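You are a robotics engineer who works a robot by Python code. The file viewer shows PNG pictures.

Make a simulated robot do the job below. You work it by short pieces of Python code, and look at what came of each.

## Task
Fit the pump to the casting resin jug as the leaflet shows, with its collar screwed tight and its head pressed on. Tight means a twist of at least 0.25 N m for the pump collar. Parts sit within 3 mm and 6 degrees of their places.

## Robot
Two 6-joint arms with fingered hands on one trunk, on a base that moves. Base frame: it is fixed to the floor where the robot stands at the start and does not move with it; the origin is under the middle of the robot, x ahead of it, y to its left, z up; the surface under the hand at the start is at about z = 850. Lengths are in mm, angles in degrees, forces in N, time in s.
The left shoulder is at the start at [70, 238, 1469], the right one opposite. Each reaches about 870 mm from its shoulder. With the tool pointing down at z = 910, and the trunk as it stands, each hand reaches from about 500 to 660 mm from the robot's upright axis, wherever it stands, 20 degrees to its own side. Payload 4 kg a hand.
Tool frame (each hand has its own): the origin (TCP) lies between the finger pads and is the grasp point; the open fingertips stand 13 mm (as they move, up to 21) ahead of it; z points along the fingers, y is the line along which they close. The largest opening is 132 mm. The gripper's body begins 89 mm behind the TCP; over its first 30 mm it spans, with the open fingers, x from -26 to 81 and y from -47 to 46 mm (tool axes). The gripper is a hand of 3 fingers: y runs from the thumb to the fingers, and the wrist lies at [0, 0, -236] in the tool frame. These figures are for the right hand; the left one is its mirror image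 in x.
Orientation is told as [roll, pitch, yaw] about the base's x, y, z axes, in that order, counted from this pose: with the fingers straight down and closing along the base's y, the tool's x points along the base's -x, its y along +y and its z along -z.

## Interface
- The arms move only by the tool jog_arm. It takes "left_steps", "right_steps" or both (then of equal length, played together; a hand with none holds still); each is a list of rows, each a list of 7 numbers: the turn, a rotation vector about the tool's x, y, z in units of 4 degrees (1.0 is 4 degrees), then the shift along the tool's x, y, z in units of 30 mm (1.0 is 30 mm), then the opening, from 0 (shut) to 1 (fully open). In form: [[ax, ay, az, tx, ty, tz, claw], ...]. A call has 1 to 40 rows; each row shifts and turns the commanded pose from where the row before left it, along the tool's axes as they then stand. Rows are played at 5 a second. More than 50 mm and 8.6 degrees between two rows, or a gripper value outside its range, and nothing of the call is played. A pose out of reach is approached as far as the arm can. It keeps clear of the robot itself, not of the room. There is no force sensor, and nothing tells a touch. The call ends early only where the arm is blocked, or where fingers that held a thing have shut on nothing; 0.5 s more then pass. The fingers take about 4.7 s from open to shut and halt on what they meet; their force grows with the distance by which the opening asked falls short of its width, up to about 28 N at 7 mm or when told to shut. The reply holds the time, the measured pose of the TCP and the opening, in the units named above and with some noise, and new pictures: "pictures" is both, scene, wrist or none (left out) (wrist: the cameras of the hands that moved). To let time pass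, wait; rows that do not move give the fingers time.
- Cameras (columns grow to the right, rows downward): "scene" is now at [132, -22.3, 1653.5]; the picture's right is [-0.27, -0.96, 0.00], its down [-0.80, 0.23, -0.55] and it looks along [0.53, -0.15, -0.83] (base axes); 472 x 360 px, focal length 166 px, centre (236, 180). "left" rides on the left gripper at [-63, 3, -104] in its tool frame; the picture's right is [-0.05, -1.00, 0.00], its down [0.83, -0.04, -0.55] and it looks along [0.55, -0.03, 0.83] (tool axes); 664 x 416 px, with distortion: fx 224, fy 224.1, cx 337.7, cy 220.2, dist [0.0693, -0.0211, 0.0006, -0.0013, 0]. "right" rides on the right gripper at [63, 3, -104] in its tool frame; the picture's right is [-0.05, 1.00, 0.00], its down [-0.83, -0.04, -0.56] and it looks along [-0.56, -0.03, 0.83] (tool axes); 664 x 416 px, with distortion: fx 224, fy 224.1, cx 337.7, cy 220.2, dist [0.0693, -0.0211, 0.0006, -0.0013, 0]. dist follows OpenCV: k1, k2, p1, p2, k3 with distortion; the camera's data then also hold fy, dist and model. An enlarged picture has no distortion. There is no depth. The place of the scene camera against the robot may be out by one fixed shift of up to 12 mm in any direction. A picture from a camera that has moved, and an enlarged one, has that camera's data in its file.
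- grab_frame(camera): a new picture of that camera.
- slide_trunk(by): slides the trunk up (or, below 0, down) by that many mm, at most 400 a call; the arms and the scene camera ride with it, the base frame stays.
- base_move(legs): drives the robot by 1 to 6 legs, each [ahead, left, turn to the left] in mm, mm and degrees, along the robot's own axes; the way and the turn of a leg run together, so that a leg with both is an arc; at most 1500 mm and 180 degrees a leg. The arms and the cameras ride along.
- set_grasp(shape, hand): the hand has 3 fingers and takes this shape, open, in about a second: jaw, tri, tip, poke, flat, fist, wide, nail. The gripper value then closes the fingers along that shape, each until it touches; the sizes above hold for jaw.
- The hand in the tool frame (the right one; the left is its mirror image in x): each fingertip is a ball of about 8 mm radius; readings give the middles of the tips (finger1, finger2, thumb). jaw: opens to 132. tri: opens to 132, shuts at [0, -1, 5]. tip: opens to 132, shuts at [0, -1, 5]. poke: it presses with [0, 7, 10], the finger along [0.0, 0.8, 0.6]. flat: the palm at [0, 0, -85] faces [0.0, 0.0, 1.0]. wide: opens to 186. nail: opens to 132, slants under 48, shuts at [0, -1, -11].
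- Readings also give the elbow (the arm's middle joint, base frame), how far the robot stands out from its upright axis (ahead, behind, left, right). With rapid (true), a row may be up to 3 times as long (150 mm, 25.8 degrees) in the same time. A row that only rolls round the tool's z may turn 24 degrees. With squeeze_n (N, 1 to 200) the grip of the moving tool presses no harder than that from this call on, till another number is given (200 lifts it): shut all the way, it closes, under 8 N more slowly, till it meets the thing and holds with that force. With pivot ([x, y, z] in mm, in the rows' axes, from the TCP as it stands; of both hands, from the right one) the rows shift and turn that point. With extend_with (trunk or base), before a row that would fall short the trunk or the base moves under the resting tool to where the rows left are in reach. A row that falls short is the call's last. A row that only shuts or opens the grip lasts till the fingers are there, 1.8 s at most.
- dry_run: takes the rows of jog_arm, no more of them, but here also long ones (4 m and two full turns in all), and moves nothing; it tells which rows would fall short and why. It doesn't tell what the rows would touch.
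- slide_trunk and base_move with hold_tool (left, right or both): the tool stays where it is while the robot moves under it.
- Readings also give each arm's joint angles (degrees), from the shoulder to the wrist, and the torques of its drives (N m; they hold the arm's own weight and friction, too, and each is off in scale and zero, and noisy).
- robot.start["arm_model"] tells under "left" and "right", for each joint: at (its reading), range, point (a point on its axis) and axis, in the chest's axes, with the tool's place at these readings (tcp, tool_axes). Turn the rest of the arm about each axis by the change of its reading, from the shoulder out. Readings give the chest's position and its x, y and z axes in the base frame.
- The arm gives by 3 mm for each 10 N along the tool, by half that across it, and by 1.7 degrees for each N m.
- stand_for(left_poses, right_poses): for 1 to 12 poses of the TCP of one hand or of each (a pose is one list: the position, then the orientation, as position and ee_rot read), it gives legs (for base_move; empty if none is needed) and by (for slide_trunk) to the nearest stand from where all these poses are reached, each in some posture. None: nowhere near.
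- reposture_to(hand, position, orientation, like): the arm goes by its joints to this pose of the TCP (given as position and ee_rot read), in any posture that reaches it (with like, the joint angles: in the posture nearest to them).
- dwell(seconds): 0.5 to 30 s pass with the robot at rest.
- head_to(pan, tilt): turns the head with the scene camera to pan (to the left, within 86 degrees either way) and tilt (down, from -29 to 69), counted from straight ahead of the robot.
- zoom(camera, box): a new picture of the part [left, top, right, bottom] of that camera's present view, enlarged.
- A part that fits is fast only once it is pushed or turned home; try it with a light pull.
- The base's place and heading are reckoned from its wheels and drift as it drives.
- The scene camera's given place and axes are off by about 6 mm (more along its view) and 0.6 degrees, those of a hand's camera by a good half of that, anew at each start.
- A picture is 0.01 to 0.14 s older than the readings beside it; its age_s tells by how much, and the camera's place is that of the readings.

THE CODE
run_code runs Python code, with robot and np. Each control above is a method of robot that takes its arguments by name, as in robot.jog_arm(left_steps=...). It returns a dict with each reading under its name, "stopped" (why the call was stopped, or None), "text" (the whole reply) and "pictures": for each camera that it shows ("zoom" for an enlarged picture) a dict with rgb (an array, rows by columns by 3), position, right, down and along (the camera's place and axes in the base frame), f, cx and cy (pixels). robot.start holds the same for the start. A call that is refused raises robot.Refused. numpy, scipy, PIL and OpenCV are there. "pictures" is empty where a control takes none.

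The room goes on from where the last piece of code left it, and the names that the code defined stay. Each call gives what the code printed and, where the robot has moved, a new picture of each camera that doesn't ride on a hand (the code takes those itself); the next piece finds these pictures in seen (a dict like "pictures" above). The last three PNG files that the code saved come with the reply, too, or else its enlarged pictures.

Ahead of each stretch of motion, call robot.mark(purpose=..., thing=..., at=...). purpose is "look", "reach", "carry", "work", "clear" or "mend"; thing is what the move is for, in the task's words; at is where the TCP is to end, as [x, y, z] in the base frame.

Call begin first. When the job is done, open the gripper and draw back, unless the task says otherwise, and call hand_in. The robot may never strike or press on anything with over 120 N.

Request:
begin()

```text
The code runs in /workdir/runs/start0.
time_s: 0.0
left_position: [606.8, 159.0, 1123.1]
left_ee_rot: [0.1, 0.1, 0.1]
left_finger_gap: 131.9
left_shape: jaw
left_fingertips: [[-13.4, 73.8, 5.3], [12.4, 74.1, 5.1], [0.4, -75.0, 4.1]]
left_joint angles: [42.6, -10.2, 0.0, 72.0, -8.2, -114.7, 93.5]
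left_joint torques: [15.97, -1.87, -3.23, 5.56, 0.16, 0.03, 0.11]
left_elbow: [306.3, 180.2, 1256.7]
right_position: [457.1, -264.9, 986.9]
right_ee_rot: [0.0, 0.1, 0.0]
right_finger_gap: 131.8
right_shape: jaw
right_fingertips: [[12.6, 74.0, 5.0], [-11.6, 73.6, 5.5], [1.0, -75.3, 4.5]]
right_joint angles: [8.0, 5.2, 0.0, 99.7, 5.4, -107.5, -89.1]
right_joint torques: [10.02, 1.83, 0.26, 5.42, 0.03, -0.06, -0.02]
right_elbow: [143.3, -267.2, 1153.6]
trunk travel left (down, up): [-915.0, 25.0]
robot x, y, heading: [2.9, -0.4, 0.1]
stands out: [694.0, 235.0, 301.0, 350.0]
chest position: [3.4, -0.9, 1468.1]
chest axes: [[1.0, 0.0, -0.0028], [0.0, 1.0, 0.0004], [0.0028, -0.0004, 1.0]]
head pan, tilt: [-15.7, 56.4]
at 0 s; pictures: scene
```

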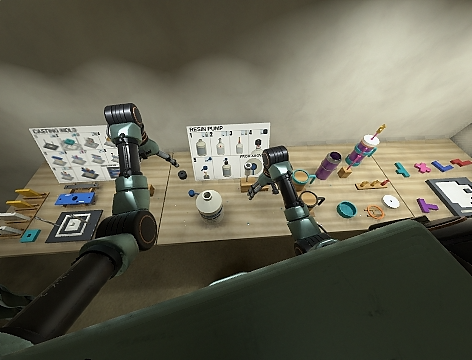

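```python
from PIL import Image
import json
def save(p,name,scale=1):
    im=Image.fromarray(np.asarray(p['rgb']).astype('uint8'))
    if scale!=1: im=im.resize((int(im.width*scale),int(im.height*scale)),Image.LANCZOS)
    im.save(name)
z1=robot.zoom(camera='scene',box=[182,115,278,187])
print(z1['text']); print({k:v for k,v in z1['pictures']['zoom'].items() if k!='rgb'}, z1['pictures']['zoom']['rgb'].shape)
save(z1['pictures']['zoom'],'z1.png',2)
z2=robot.zoom(camera='scene',box=[165,150,275,232])
save(z2['pictures']['zoom'],'z2.png',2)
print(robot.start.keys())
print(robot.start['arm_model'])
```

```text
4.92 times; it has an f, cx and cy of its own
{'position': array([ 132. ,  -22.3, 1653.5]), 'right': array([-2.704e-01, -9.627e-01,  4.000e-04]), 'down': array([-0.8037,  0.2255, -0.5506]), 'along': array([ 0.53  , -0.1492, -0.8348]), 'f': 818.3, 'cx': 265.5, 'cy': 322.6, 'age_s': 0.021} (360, 472, 3)
dict_keys(['stopped', 'text', 'time_s', 'left_position', 'left_ee_rot', 'left_finger_gap', 'left_shape', 'left_fingertips', 'left_joint angles', 'left_joint torques', 'left_elbow', 'right_position', 'right_ee_rot', 'right_finger_gap', 'right_shape', 'right_fingertips', 'right_joint angles', 'right_joint torques', 'right_elbow', 'trunk travel left (down, up)', 'robot x, y, heading', 'stands out', 'chest position', 'chest axes', 'head pan, tilt', 'pictures', 'arm_model'])
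{'left': {'at': [42.58, -10.17, 0.0, 72.02, -8.21, -114.73, 93.5], 'range': [[-66.0, 170.0], [-23.0, 147.0], [0.0, 0.0], [2.0, 144.0], [-164.0, 164.0], [-115.0, 115.0], [-172.0, 172.0]], 'point': [[65.9, 168.4, 0.6], [65.9, 238.2, 0.5], [130.2, 221.2, -69.0], [302.0, 181.5, -210.8], [405.6, 171.0, -195.0], [599.7, 159.3, -104.4], [599.9, 159.3, -159.4]], 'axis': [[0.0, -1.0, 0.0004], [0.7344, 0.0002, 0.6787], [0.0, 0.0, 0.0], [-0.1199, -0.9842, 0.1301], [-0.9048, 0.0544, -0.4224], [-0.0602, -0.9982, 0.0006], [-0.0045, 0.0008, 1.0]], 'slides': [False, False, False, False, False, False, False], 'tcp': [600.7, 159.1, -340.8], 'tool_axes': [[-1.0, -0.0007, -0.0045], [-0.0007, 1.0, -0.0008], [0.0045, -0.0008, -1.0]]}, 'right': {'at': [7.95, 5.18, 0.0, 99.74, 5.37, -107.55, -89.09], 'range': [[-66.0, 170.0], [-23.0, 147.0], [0.0, 0.0], [2.0, 144.0], [-164.0, 164.0], [-115.0, 115.0], [-172.0, 172.0]], 'point': [[65.9, -167.3, 0.7], [65.9, -237.1, 0.7], [79.4, -245.9, -94.1], [140.6, -266.2, -311.1], [245.8, -267.3, -308.6], [450.0, -264.0, -243.0], [450.3, -264.0, -298.0]], 'axis': [[0.0, -1.0, 0.0004], [-0.99, 0.0, -0.1411], [0.0, 0.0, 0.0], [-0.0127, -0.9959, 0.0897], [0.9519, 0.0154, 0.3059], [0.016, -0.9999, 0.0005], [0.0046, -0.0005, -1.0]], 'slides': [False, False, False, False, False, False, False], 'tcp': [451.1, -264.1, -479.3], 'tool_axes': [[-1.0, 0.0, -0.0046], [0.0, 1.0, -0.0005], [0.0046, -0.0005, -1.0]]}}
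at 0 s; pictures: z1.png, z2.png
```

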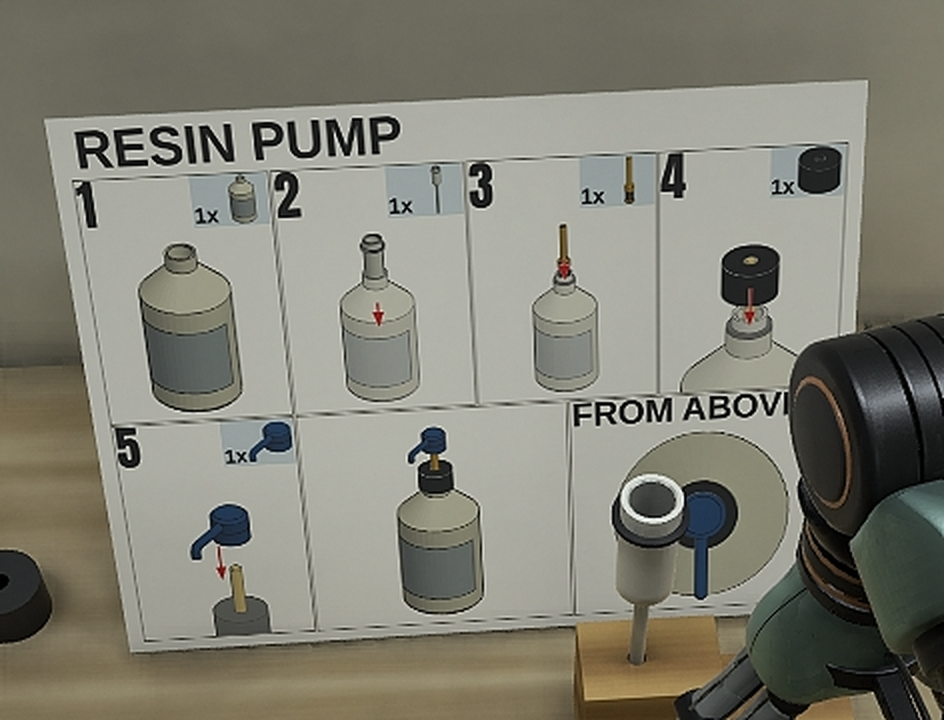

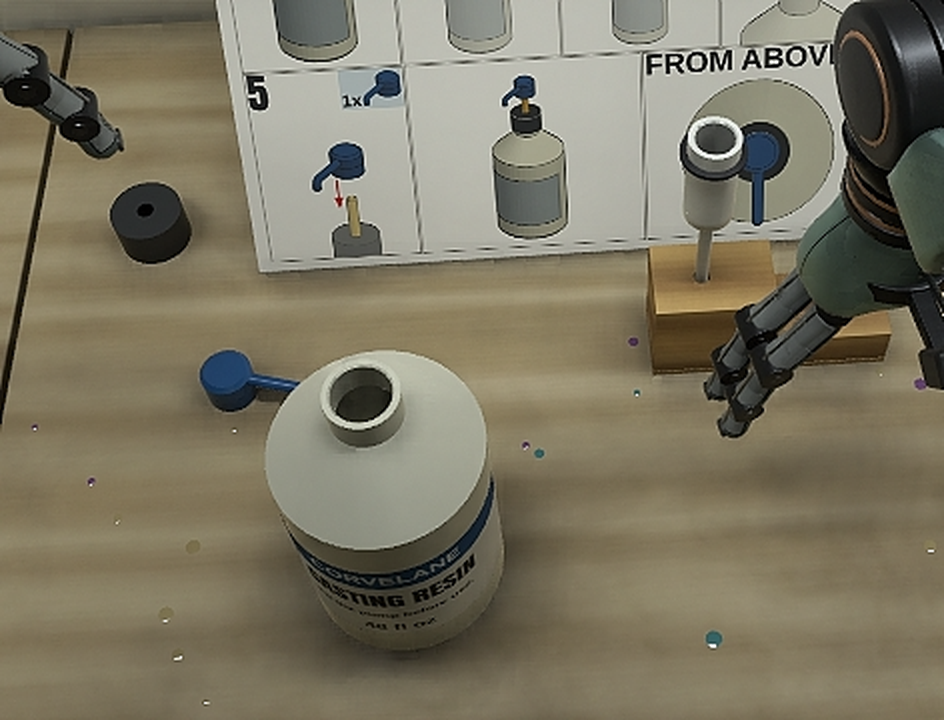

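```python
L0=robot.grab_frame(camera='left')['pictures']['left']
R0=robot.grab_frame(camera='right')['pictures']['right']
S0=robot.grab_frame(camera='scene')['pictures']['scene']
save(L0,'l.png',1.6);save(R0,'r.png',1.6);save(S0,'s.png',2.5)
for p in (L0,R0,S0): print({k:v for k,v in p.items() if k!='rgb'})
```

```text
{'position': array([ 670.8,  162.9, 1227.9]), 'right': array([ 0.0546, -0.9985, -0.0011]), 'down': array([-0.8291, -0.0459,  0.5573]), 'along': array([-0.5565, -0.0294, -0.8303]), 'f': 224.0, 'cx': 337.7, 'cy': 220.2, 'fy': 224.1, 'dist': array([ 0.0693, -0.0211,  0.0006, -0.0013,  0.    ]), 'model': 'radial', 'age_s': 0.041}
{'position': array([ 394.3, -261.9, 1090.6]), 'right': array([ 5.200e-02,  9.987e-01, -1.000e-04]), 'down': array([ 0.8317, -0.0432,  0.5535]), 'along': array([ 0.5527, -0.0289, -0.8329]), 'f': 224.0, 'cx': 337.7, 'cy': 220.2, 'fy': 224.1, 'dist': array([ 0.0693, -0.0211,  0.0006, -0.0013,  0.    ]), 'model': 'radial', 'age_s': 0.042}
{'position': array([ 132. ,  -22.3, 1653.5]), 'right': array([-2.704e-01, -9.627e-01,  4.000e-04]), 'down': array([-0.8037,  0.2255, -0.5506]), 'along': array([ 0.53  , -0.1492, -0.8348]), 'f': 166.4, 'cx': 236.0, 'cy': 180.0, 'age_s': 0.021}
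at 0 s; pictures: l.png, r.png, s.png
```

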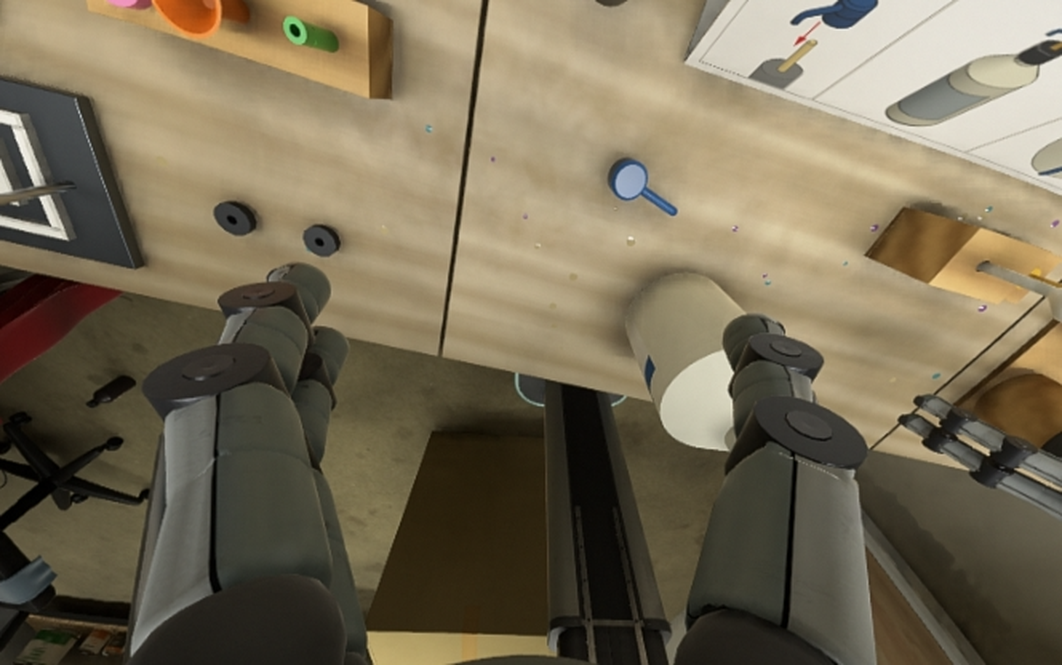

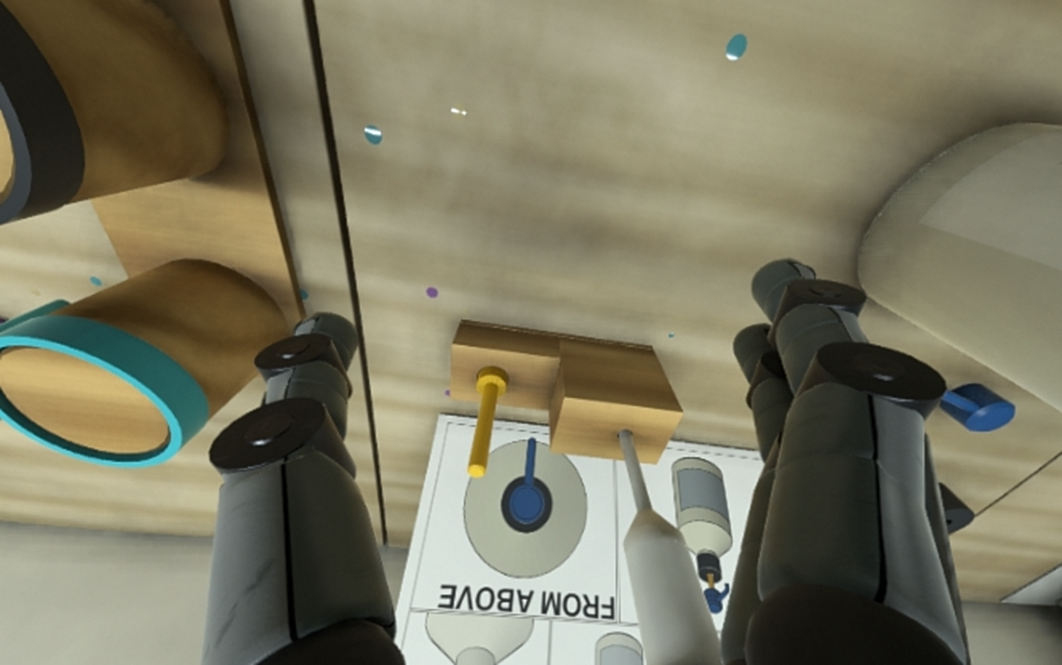

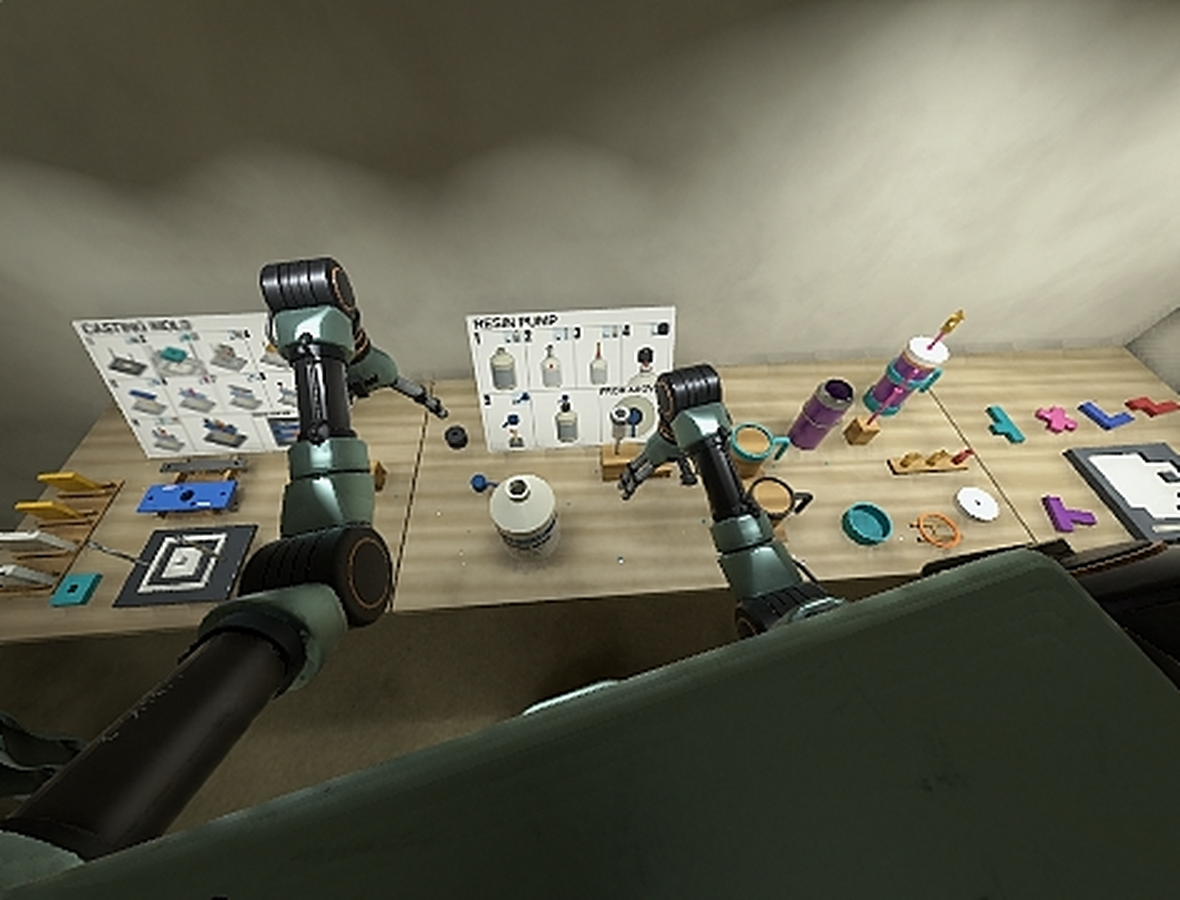

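```python
def Z(cam,box,name=None,scale=2):
    p=robot.zoom(camera=cam,box=[float(b) for b in box])['pictures']['zoom']
    if name: save(p,name,scale)
    return p
a=Z('scene',[186,124,232,159],'z1.png',2.2)
b=Z('scene',[226,122,272,157],'z2.png',2.2)
c=Z('scene',[192,152,238,187],'z3.png',2.2)
```

```text
at 0 s; pictures: z1.png, z2.png, z3.png
```

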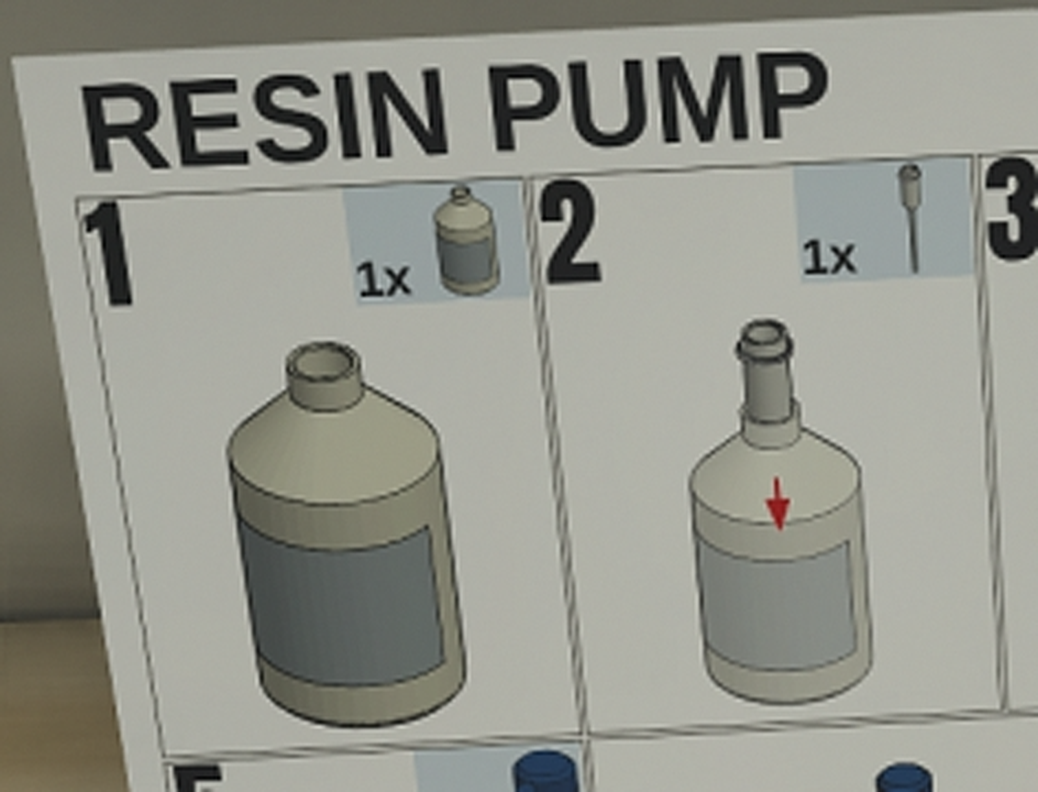

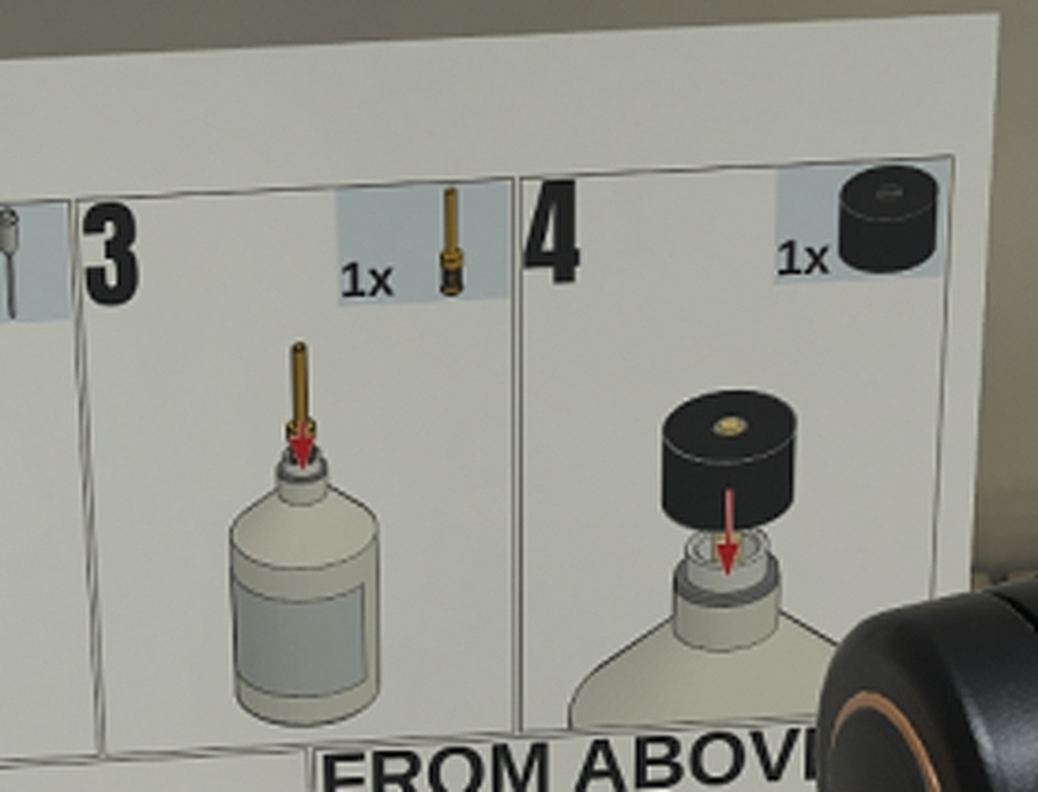

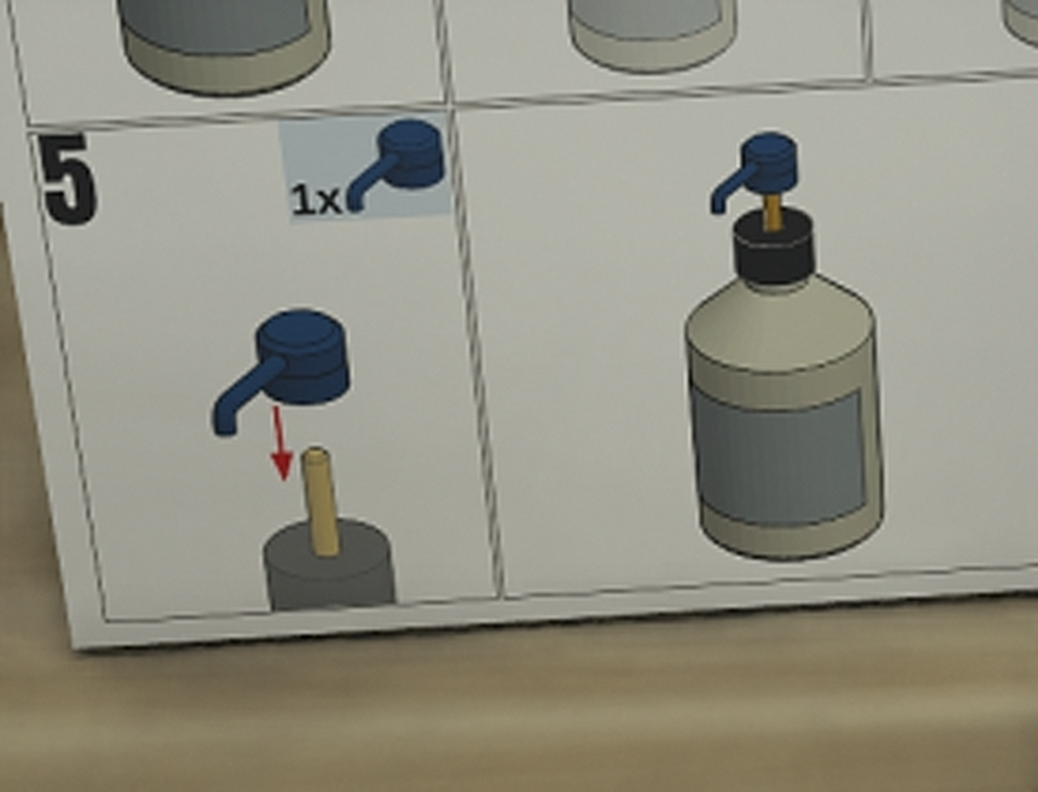

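```python
ra=Z('right',[250,190,480,416],'z1.png',1.8)
la=Z('left',[350,70,480,160],'z2.png',1.6)
lb=Z('left',[370,140,664,324],'z3.png',1.6)
for p in (ra,la,lb): print({k:v for k,v in p.items() if k!='rgb'},p['rgb'].shape)
```

```text
{'position': array([ 394.3, -261.9, 1090.6]), 'right': array([ 5.200e-02,  9.987e-01, -1.000e-04]), 'down': array([ 0.8317, -0.0432,  0.5535]), 'along': array([ 0.5527, -0.0289, -0.8329]), 'f': 425.9, 'cx': 281.9, 'cy': 57.3, 'age_s': 0.042} (415, 664, 3)
{'position': array([ 670.8,  162.9, 1227.9]), 'right': array([ 0.0546, -0.9985, -0.0011]), 'down': array([-0.8291, -0.0459,  0.5573]), 'along': array([-0.5565, -0.0294, -0.8303]), 'f': 1058.6, 'cx': -25.1, 'cy': 692.5, 'age_s': 0.041} (415, 664, 3)
{'position': array([ 670.8,  162.9, 1227.9]), 'right': array([ 0.0546, -0.9985, -0.0011]), 'down': array([-0.8291, -0.0459,  0.5573]), 'along': array([-0.5565, -0.0294, -0.8303]), 'f': 511.7, 'cx': -60.7, 'cy': 181.5, 'age_s': 0.041} (415, 664, 3)
at 0 s; pictures: z1.png, z2.png, z3.png
```

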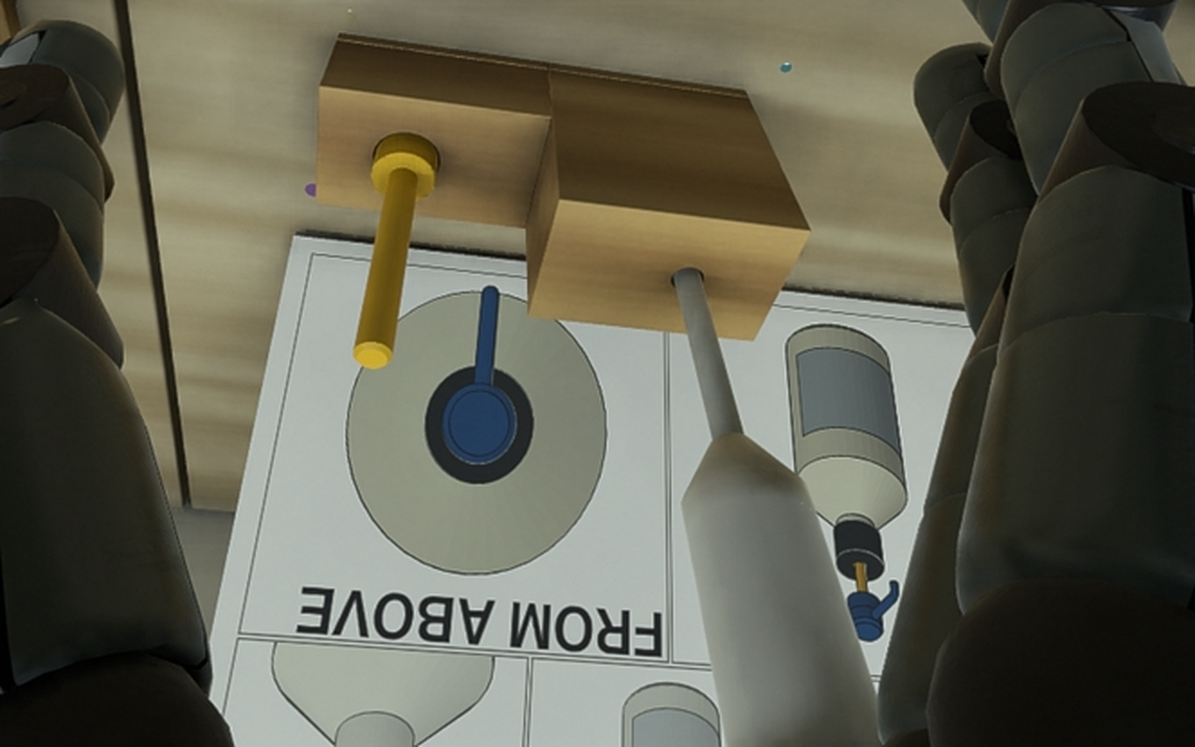

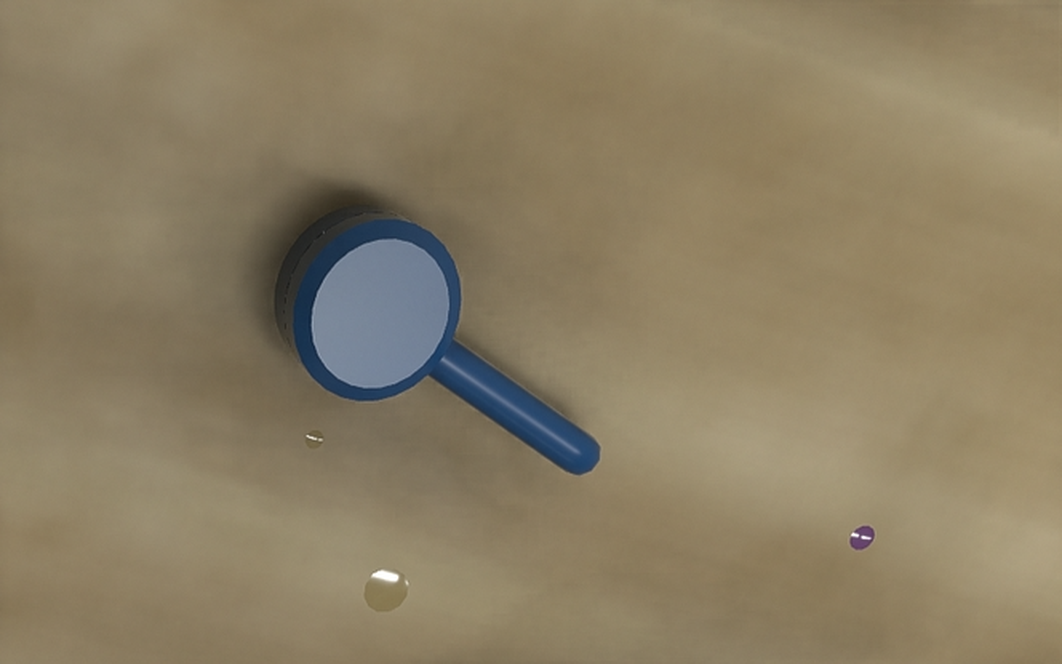

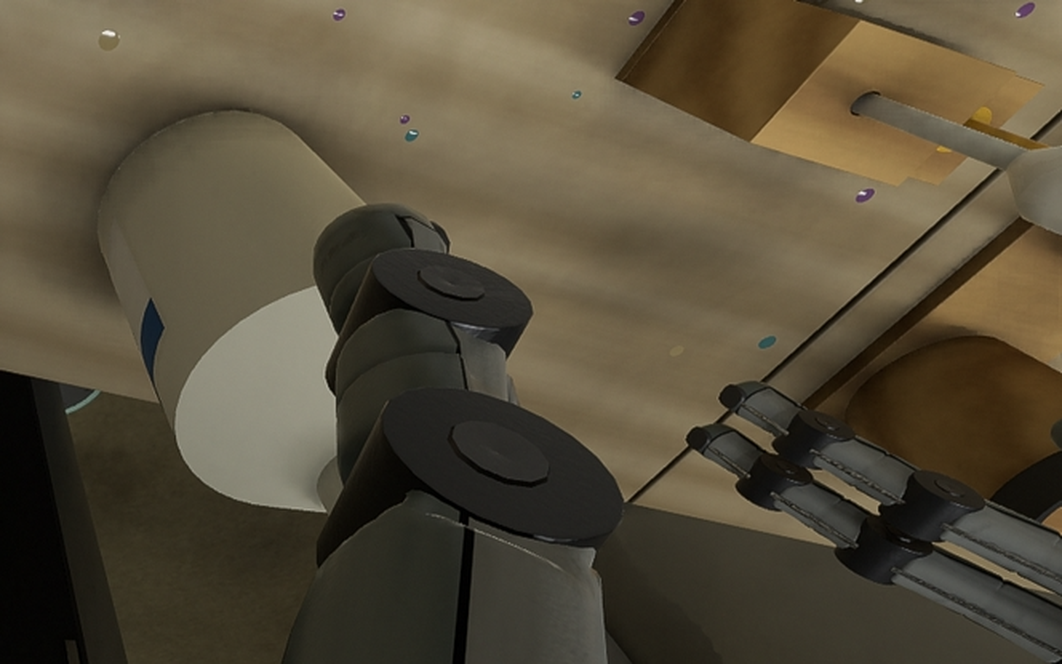

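```python
import cv2
from scipy.spatial.transform import Rotation as Rot
from scipy.optimize import least_squares
from PIL import ImageDraw
def camR(p): return np.array([p['right'],p['down'],p['along']],float).T
def ray(p,u,v):
    f=p['f'];fy=p.get('fy',f)
    if p.get('dist') is not None:
        K=np.array([[f,0,p['cx']],[0,fy,p['cy']],[0,0,1]])
        x,y=cv2.undistortPoints(np.array([[[u,v]]],float),K,np.array(p['dist']))[0,0]
    else: x,y=(u-p['cx'])/f,(v-p['cy'])/fy
    d=camR(p)@np.array([x,y,1.]); return np.array(p['position'],float),d/np.linalg.norm(d)
def proj(p,X):
    X=np.atleast_2d(np.array(X,float)); c=(X-p['position'])@camR(p)
    x=c[:,0]/c[:,2];y=c[:,1]/c[:,2]
    if p.get('dist') is not None:
        k1,k2,p1,p2,k3=p['dist'];r2=x*x+y*y;g=1+k1*r2+k2*r2**2+k3*r2**3
        x,y=x*g+2*p1*x*y+p2*(r2+2*x*x),y*g+p1*(r2+2*y*y)+2*p2*x*y
    return np.c_[x*p['f']+p['cx'],y*p.get('fy',p['f'])+p['cy']]
def onz(p,u,v,z):
    o,d=ray(p,u,v); return o+d*(z-o[2])/d[2]
def tri(rays):
    A=np.zeros((3,3));b=np.zeros(3)
    for o,d in rays:
        M=np.eye(3)-np.outer(d,d);A+=M;b+=M@o
    X=np.linalg.solve(A,b)
    return X,[round(float(np.linalg.norm(np.cross(X-o,d))),2) for o,d in rays]
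np.set_printoptions(precision=2,suppress=True,linewidth=150)
sj=Z('scene',[180,184,240,229],'z1.png',2)
sp=Z('scene',[224,154,284,199],'z2.png',2)
sc=Z('scene',[160,160,220,205],'z3.png',2)
for p in (sj,sp,sc): print(p['f'],p['cx'],p['cy'],p['rgb'].shape)
```

```text
1309.2 440.5 -28.5 (360, 472, 3)
1309.2 94.4 207.5 (360, 472, 3)
1309.2 597.9 160.3 (360, 472, 3)
at 0 s; pictures: z1.png, z2.png, z3.png
```

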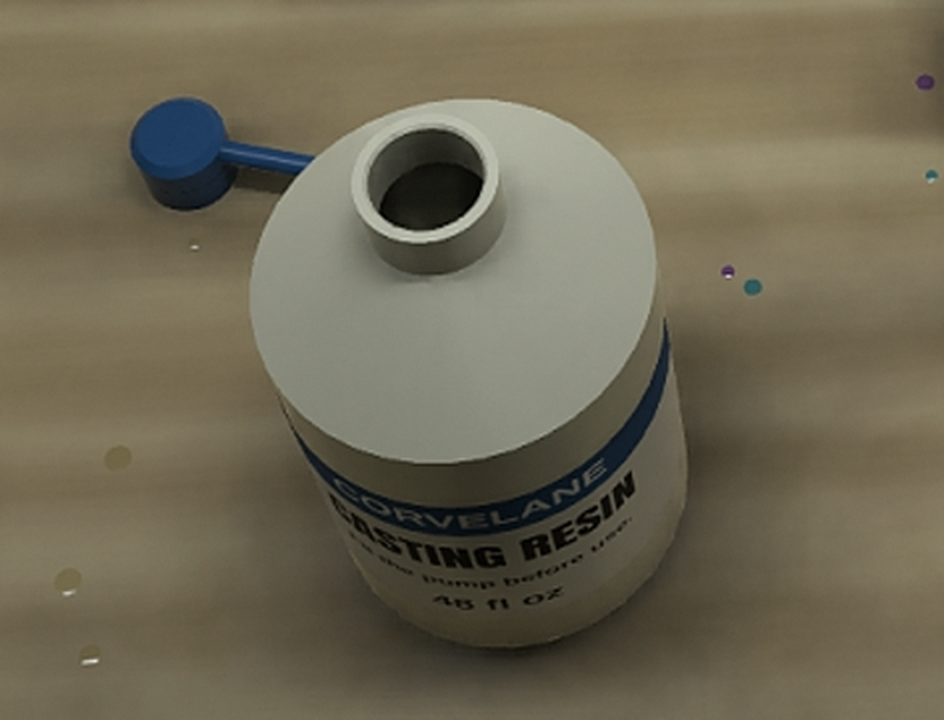

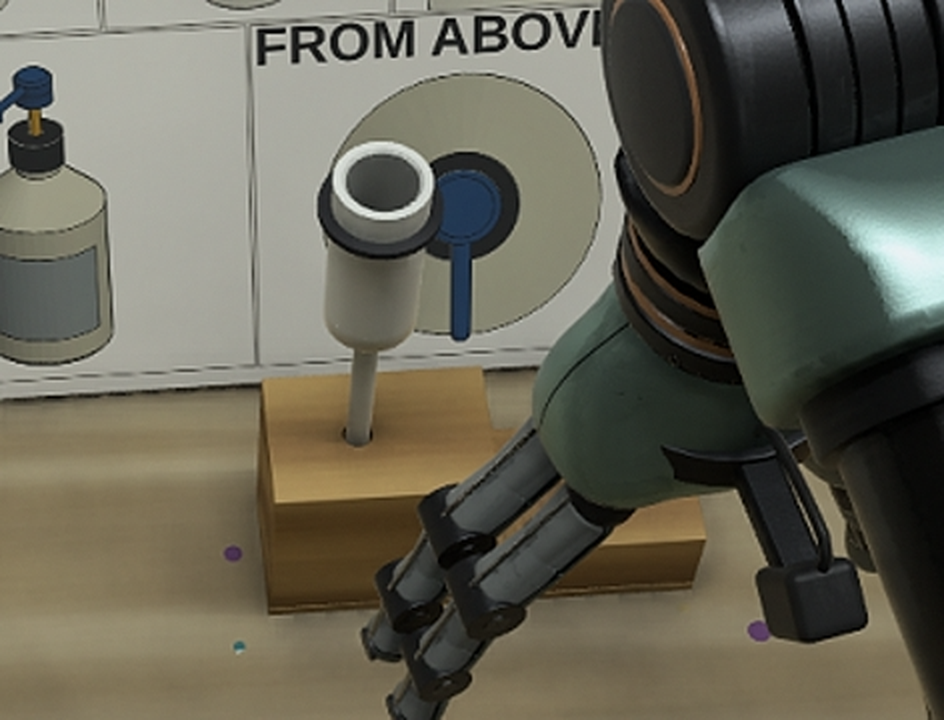

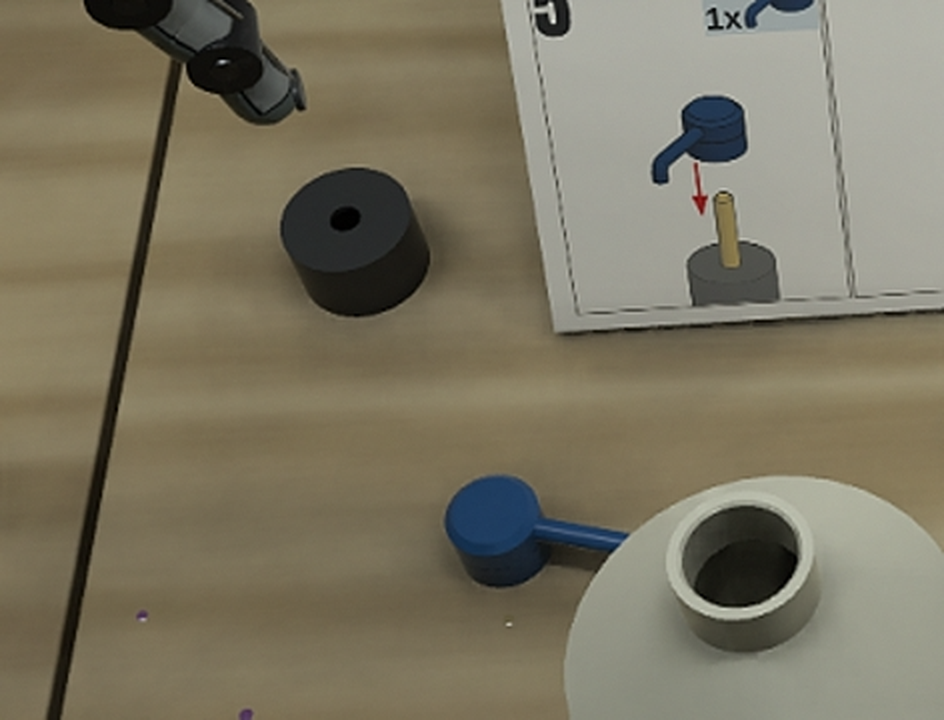

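```python
z2p=z2['pictures']['zoom']
C={
'teal':[(sp,239,647,2),(ra,786,67,1.8),(lb,576,94,1.6)],
'purp':[(sp,233,553,2),(lb,636,18,1.6)],
'purpR':[(sp,759,631,2),(lb,865,195,1.6),(R0,432,292,1.6)],
'tube':[(sp,358,436,2),(ra,688,277,1.8),(lb,865,103,1.6)],
'FL':[(sp,275,503,2),(ra,810,231,1.8),(lb,751,142,1.6)],
'BL':[(sp,262,379,2),(ra,753,340,1.8),(lb,862,21,1.6)],
'BR':[(sp,482,368,2),(ra,529,317,1.8)],
'lowFR':[(sp,705,540,2),(ra,320,86,1.8)],
'p2':[(sj,728,271,2),(lb,404,119,1.6)],
't2':[(sj,753,287,2),(lb,411,135,1.6)],
'head':[(sj,179,134,2),(la,380,313,1.6)],
'tealF':[(z2p,713,639,2),(R0,736,47,1.6),(lb,767,342,1.6)],
'd1':[(sj,194,245,2),(la,314,439,1.6)],
}
for k,v in C.items():
    rs=[ray(p,u/s,w/s) for p,u,w,s in v]
    print(k,*tri(rs), [onz(p,u/s,w/s,850)[:2] for p,u,w,s in v] if k in('teal','purp','purpR','p2','t2','tealF','d1') else '')
```

```text
teal [ 547.1  -163.26  846.58] [6.02, 3.06, 4.29] [array([ 544.5 , -156.59]), array([ 543.41, -167.78]), array([ 548.32, -165.82])]
purp [ 583.26 -167.69  852.89] [4.14, 4.14] [array([ 581.35, -165.14]), array([ 584.66, -174.68])]
purpR [ 501.96 -341.14  847.69] [7.03, 2.87, 5.87] [array([ 501.57, -332.92]), array([ 504.  , -341.84]), array([ 497.88, -345.33])]
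tube [ 574.69 -211.31  922.19] [6.2, 3.66, 3.68] 
FL [ 556.89 -176.89  922.49] [6.04, 3.38, 3.94] 
BL [ 605.06 -187.26  922.66] [6.51, 3.9, 3.86] 
BR [ 598.7  -261.77  910.2 ] [4.63, 4.63] 
lowFR [ 565.37 -348.79  808.06] [4.42, 4.42] 
p2 [530.1  -83.29 851.48] [4.46, 4.46] [array([527.73, -79.82]), array([531.42, -88.71])]
t2 [522.11 -90.04 851.32] [4.5, 4.5] [array([519.62, -86.53]), array([523.46, -95.44])]
head [618.89  84.89 874.44] [5.09, 5.09] 
tealF [ 404.39 -191.26  917.  ] [63.8, 23.36, 80.24] [array([ 378.5 , -153.72]), array([ 375.81, -162.69]), array([ 409.26, -352.54])]
d1 [590.03  88.64 848.55] [5.61, 5.61] [array([586.56,  93.43]), array([592.53,  83.75])]
at 0 s; pictures: none, as the robot has not moved
```

```python
def which(p):
    for n,q in (('S',S0),('L',L0),('R',R0)):
        if np.linalg.norm(np.array(p['position'])-q['position'])<3: return n
C.pop('tealF'); C['tealF']=[(z2p,713,639,2),(R0,736,47,1.6)]
ontable=('teal','purp','purpR','p2','t2','tealF','d1')
def corr(p,c):
    q=dict(p); Rm=camR(p); q['position']=np.array(p['position'])+Rm@c[:3]
    Rn=Rm@Rot.from_rotvec(np.radians(c[3:])).as_matrix()
    q['right'],q['down'],q['along']=Rn.T; return q
keys=list(C)
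def res(x):
    cs=dict(S=x[0:6],L=x[6:12],R=x[12:18]); zt=x[18]; P=x[19:].reshape(-1,3); r=[]
    r+=list(cs['S'][:3]/8)+list(cs['S'][3:]/0.4)
    for n in 'LR': r+=list(cs[n][:3]/2.2)+list(cs[n][3:]/0.25)
    r.append((zt-850)/4)
    for k,X in zip(keys,P):
        for p,u,w,s in C[k]:
            r+=list((proj(corr(p,cs[which(p)]),X)[0]-[u/s,w/s])/0.7)
        if k in ontable: r.append((X[2]-zt-0.5)/0.3)
    return np.array(r)
x0=np.r_[np.zeros(18),850,np.concatenate([tri([ray(p,u/s,w/s) for p,u,w,s in C[k]])[0] for k in keys])]
sol=least_squares(res,x0); x=sol.x
print(x[:6],x[6:12],x[12:18],x[18],np.abs(sol.fun).max())
for k,X in zip(keys,x[19:].reshape(-1,3)): print(k,X)
CS=dict(S=x[0:6].copy(),L=x[6:12].copy(),R=x[12:18].copy()); ZT=x[18]
def fitcirc(p,pts,z,s=1):
    P=np.array([onz(p,u/s,v/s,z)[:2] for u,v in pts])
    r=least_squares(lambda c:np.linalg.norm(P-c[:2],axis=1)-c[2],np.r_[P.mean(0),10]);return r.x
sjc=corr(sj,CS['S']);spc=corr(sp,CS['S']);scc=corr(sc,CS['S'])
print('jug bottom',fitcirc(sjc,[(510,647),(688,480),(440,635),(600,625),(660,565),(380,597)],ZT+2,2))
for z in (980,990,1000,1010): print('shoulder',z,fitcirc(sjc,[(250,300),(657,270),(470,99),(440,463),(300,410),(600,390)],z,2))
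for z in (1030,1040,1050,1060,1070): print('neck',z,fitcirc(sjc,[(351,188),(498,170),(430,112),(420,243)],z,2),fitcirc(sjc,[(367,184),(485,172),(430,128),(422,231)],z,2))
for z in (1030,1040,1050,1060,1070): print('pump',z,fitcirc(spc,[(333,183),(434,180),(384,141),(383,221)],z,2),fitcirc(spc,[(345,183),(422,180),(384,152),(383,211)],z,2))
for z in (875,880,885): print('collar',z,fitcirc(scc,[(281,230),(409,208),(352,168),(338,271)],z,2),fitcirc(scc,[(330,220),(361,216),(347,206),(344,231)],z,2))
print('collar bot',fitcirc(scc,[(430,257),(358,316),(320,305),(405,298)],ZT,2))
```

```text
[ 5.12 -2.89 -4.32  0.04  0.36  0.37] [-0.2   1.44  0.17 -0.16  0.03  0.07] [ 0.32  0.68  1.48 -0.15  0.04 -0.07] 849.347824040358 1.0434151116650372
teal [ 545.12 -167.56  849.84]
purp [ 581.83 -176.43  849.86]
purpR [ 500.27 -344.91  849.81]
tube [ 572.2  -215.71  924.91]
FL [ 554.48 -181.58  925.15]
BL [ 602.62 -192.    925.04]
BR [ 585.2  -264.45  927.03]
lowFR [ 521.5  -326.76  887.  ]
p2 [528.54 -90.06 849.88]
t2 [520.44 -96.8  849.86]
head [618.66  79.67 874.88]
d1 [589.83  83.28 849.81]
tealF [ 377.74 -162.95  849.88]
jug bottom [474.05  -5.44  55.79]
shoulder 980 [486.04  -4.39  57.64]
shoulder 990 [480.81  -4.73  56.79]
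shoulder 1000 [475.57  -5.07  55.94]
shoulder 1010 [470.33  -5.4   55.09]
neck 1030 [490.52  -4.01  20.02] [489.68  -4.29  15.88]
neck 1040 [484.79  -4.38  19.7 ] [483.97  -4.65  15.63]
neck 1050 [479.07  -4.75  19.38] [478.25  -5.02  15.38]
neck 1060 [473.35  -5.12  19.06] [472.54  -5.38  15.13]
neck 1070 [467.62  -5.49  18.74] [466.83  -5.75  14.87]
pump 1030 [ 595.09 -225.49   15.55] [ 594.83 -225.43   11.66]
pump 1040 [ 587.7  -222.34   15.3 ] [ 587.44 -222.27   11.48]
pump 1050 [ 580.32 -219.19   15.05] [ 580.06 -219.12   11.29]
pump 1060 [ 572.93 -216.03   14.8 ] [ 572.68 -215.97   11.11]
pump 1070 [ 565.54 -212.88   14.56] [ 565.29 -212.82   10.92]
collar 875 [757.27 114.87  23.26] [757.4  114.74   5.64]
collar 880 [753.28 113.97  23.12] [753.4  113.84   5.61]
collar 885 [749.28 113.06  22.97] [749.4  112.93   5.57]
collar bot [754.94 114.15  23.59]
at 0 s; pictures: none, as the robot has not moved
```

```python
AM=robot.start['arm_model']
R_0=np.array([[-1,0,0],[0,1,0],[0,0,-1.]])
def rpy2R(r): return Rot.from_euler('xyz',r,degrees=True).as_matrix()@R_0
def R2rpy(R): return Rot.from_matrix(R@R_0.T).as_euler('xyz',degrees=True)
def fk(h,q,full=False):
    m=AM[h];R=np.eye(3);t=np.zeros(3);pts=[]
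    for i in range(7):
        a=np.array(m['axis'][i]);p=np.array(m['point'][i]);pts.append(R@p+t)
        if np.linalg.norm(a)<.5: continue
        Ri=cv2.Rodrigues(a/np.linalg.norm(a)*np.radians(q[i]-m['at'][i]))[0]
        t=t+R@(p-Ri@p);R=R@Ri
    out=(R@np.array(m['tcp'])+t,R@np.array(m['tool_axes']).T)
    return out+(pts,) if full else out
IDX=[0,1,3,4,5,6]
def ik(h,P,Rm,chest,q0=None,lim=False):
    cp,cR=chest;Pl=cR.T@(np.array(P,float)-cp);Rl=cR.T@Rm
    q0=np.array(AM[h]['at'] if q0 is None else q0,float)
    def f(x):
        q=np.zeros(7);q[IDX]=x;p,R=fk(h,q)
        return np.r_[p-Pl,200*cv2.Rodrigues(R@Rl.T)[0].ravel()]
    s=least_squares(f,q0[IDX],method='lm');q=np.zeros(7);q[IDX]=s.x
    rg=np.array(AM[h]['range'])[IDX];mg=np.minimum(s.x-rg[:,0],rg[:,1]-s.x).min()
    return q,float(np.linalg.norm(s.fun)),float(mg)
def chest_at(x,y,hd,z=1468): return np.array([x,y,z],float),Rot.from_euler('z',hd,degrees=True).as_matrix()
def Rz(a): return Rot.from_euler('z',a,degrees=True).as_matrix()
def Ry(a): return Rot.from_euler('y',a,degrees=True).as_matrix()
def ori(az,tilt,roll=0):
    "tool leaning: z points towards azimuth az, tilt from straight down; roll about tool z"
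    return Rz(az)@Ry(-tilt)@R_0@Rz(roll)
print(ori(0,90))
S0c=corr(S0,CS['S'])
print('edge',onz(S0c,400/2.5,613/2.5,850),onz(S0c,720/2.5,590/2.5,850))
print('leaflet bottom',onz(S0c,488/2.5,451/2.5,850),onz(corr(ra,CS['R']),295/1.8,234/1.8,850))
rac=corr(ra,CS['R'])
for z in (875,880,885): print(z,'low block',onz(rac,320/1.8,86/1.8,z),onz(rac,551/1.8,116/1.8,z),onz(rac,316/1.8,205/1.8,z),'hole',onz(rac,406/1.8,158/1.8,z))
print('bottom corners',onz(rac,339/1.8,34/1.8,849.5),onz(rac,745/1.8,89/1.8,849.5))
for z in (950,960,970): print(z,onz(rac,373/1.8,355/1.8,z))
rb=Z('right',[270,215,350,305],'z1.png',1.8)
f1=Z('scene',[236,180,284,216],'z2.png',2)
f2=Z('scene',[270,150,350,215],'z3.png',2)
```

```text
[[-0.  0.  1.]
 [ 0.  1.  0.]
 [-1.  0. -0.]]
edge [393.82 260.4  850.  ] [ 267.03 -326.78  850.  ]
leaflet bottom [706.31  50.71 850.  ] [ 617.87 -363.26  850.  ]
875 low block [ 529.03 -330.74  875.  ] [ 545.02 -254.39  875.  ] [ 580.67 -341.94  875.  ] hole [ 560.51 -305.98  875.  ]
880 low block [ 525.93 -329.14  880.  ] [ 541.55 -254.56  880.  ] [ 576.36 -340.07  880.  ] hole [ 556.67 -304.94  880.  ]
885 low block [ 522.82 -327.53  885.  ] [ 538.07 -254.73  885.  ] [ 572.06 -338.2   885.  ] hole [ 552.84 -303.91  885.  ]
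bottom corners [ 523.48 -328.12  849.5 ] [ 554.18 -181.16  849.5 ]
950 [ 572.03 -308.43  950.  ]
960 [ 559.42 -305.08  960.  ]
970 [ 546.8  -301.73  970.  ]
at 0 s; pictures: z1.png, z2.png, z3.png
```

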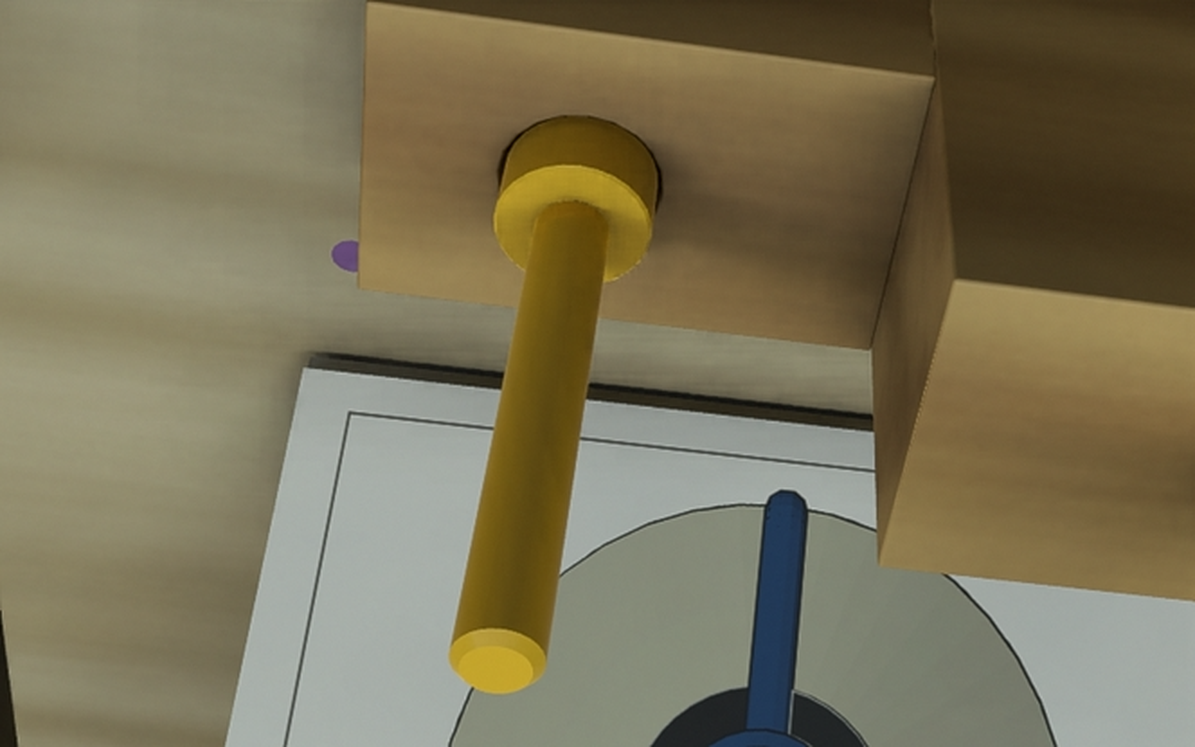

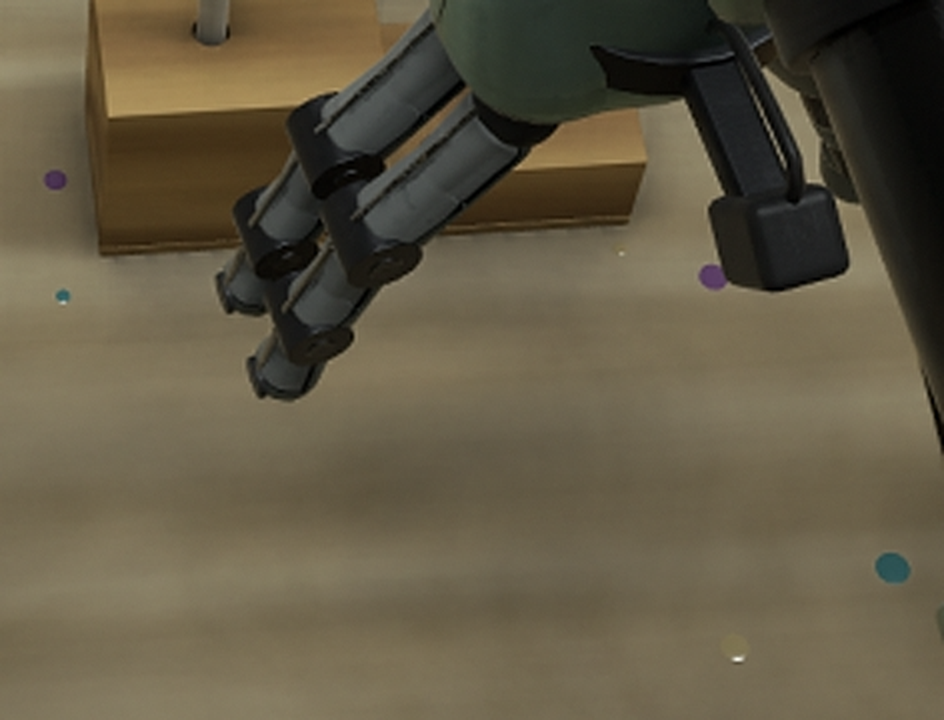

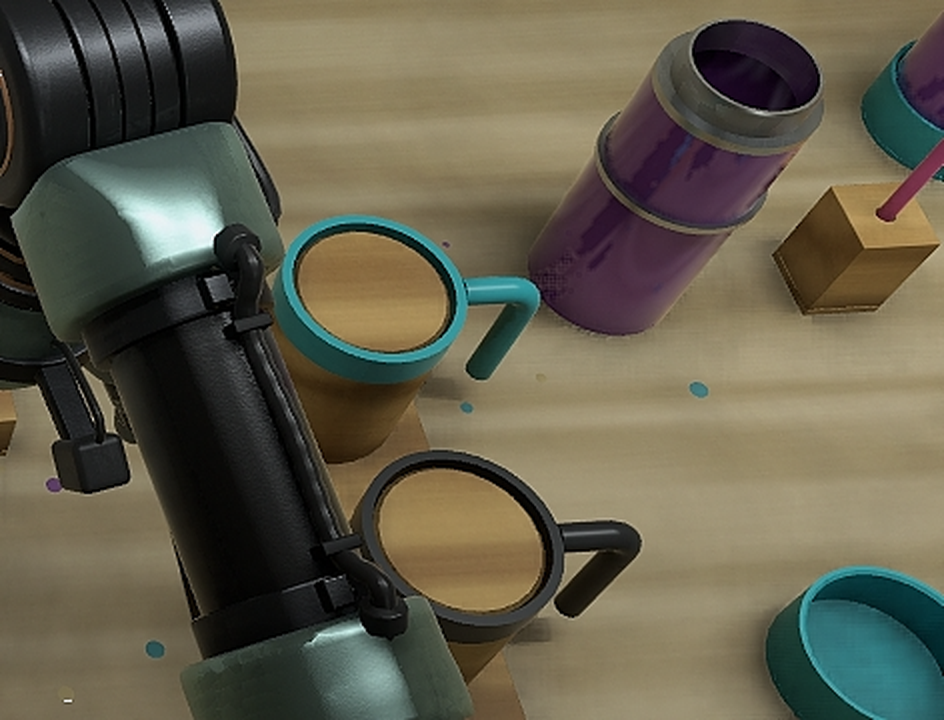

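```python
t1=Z('right',[150,180,270,255],'z1.png',1.5)
t2=Z('right',[440,150,580,250],'z2.png',1.5)
t3=Z('scene',[238,158,262,178],'z3.png',2)
print(t3['f'])
```

```text
2662.8
at 0 s; pictures: z1.png, z2.png, z3.png
```

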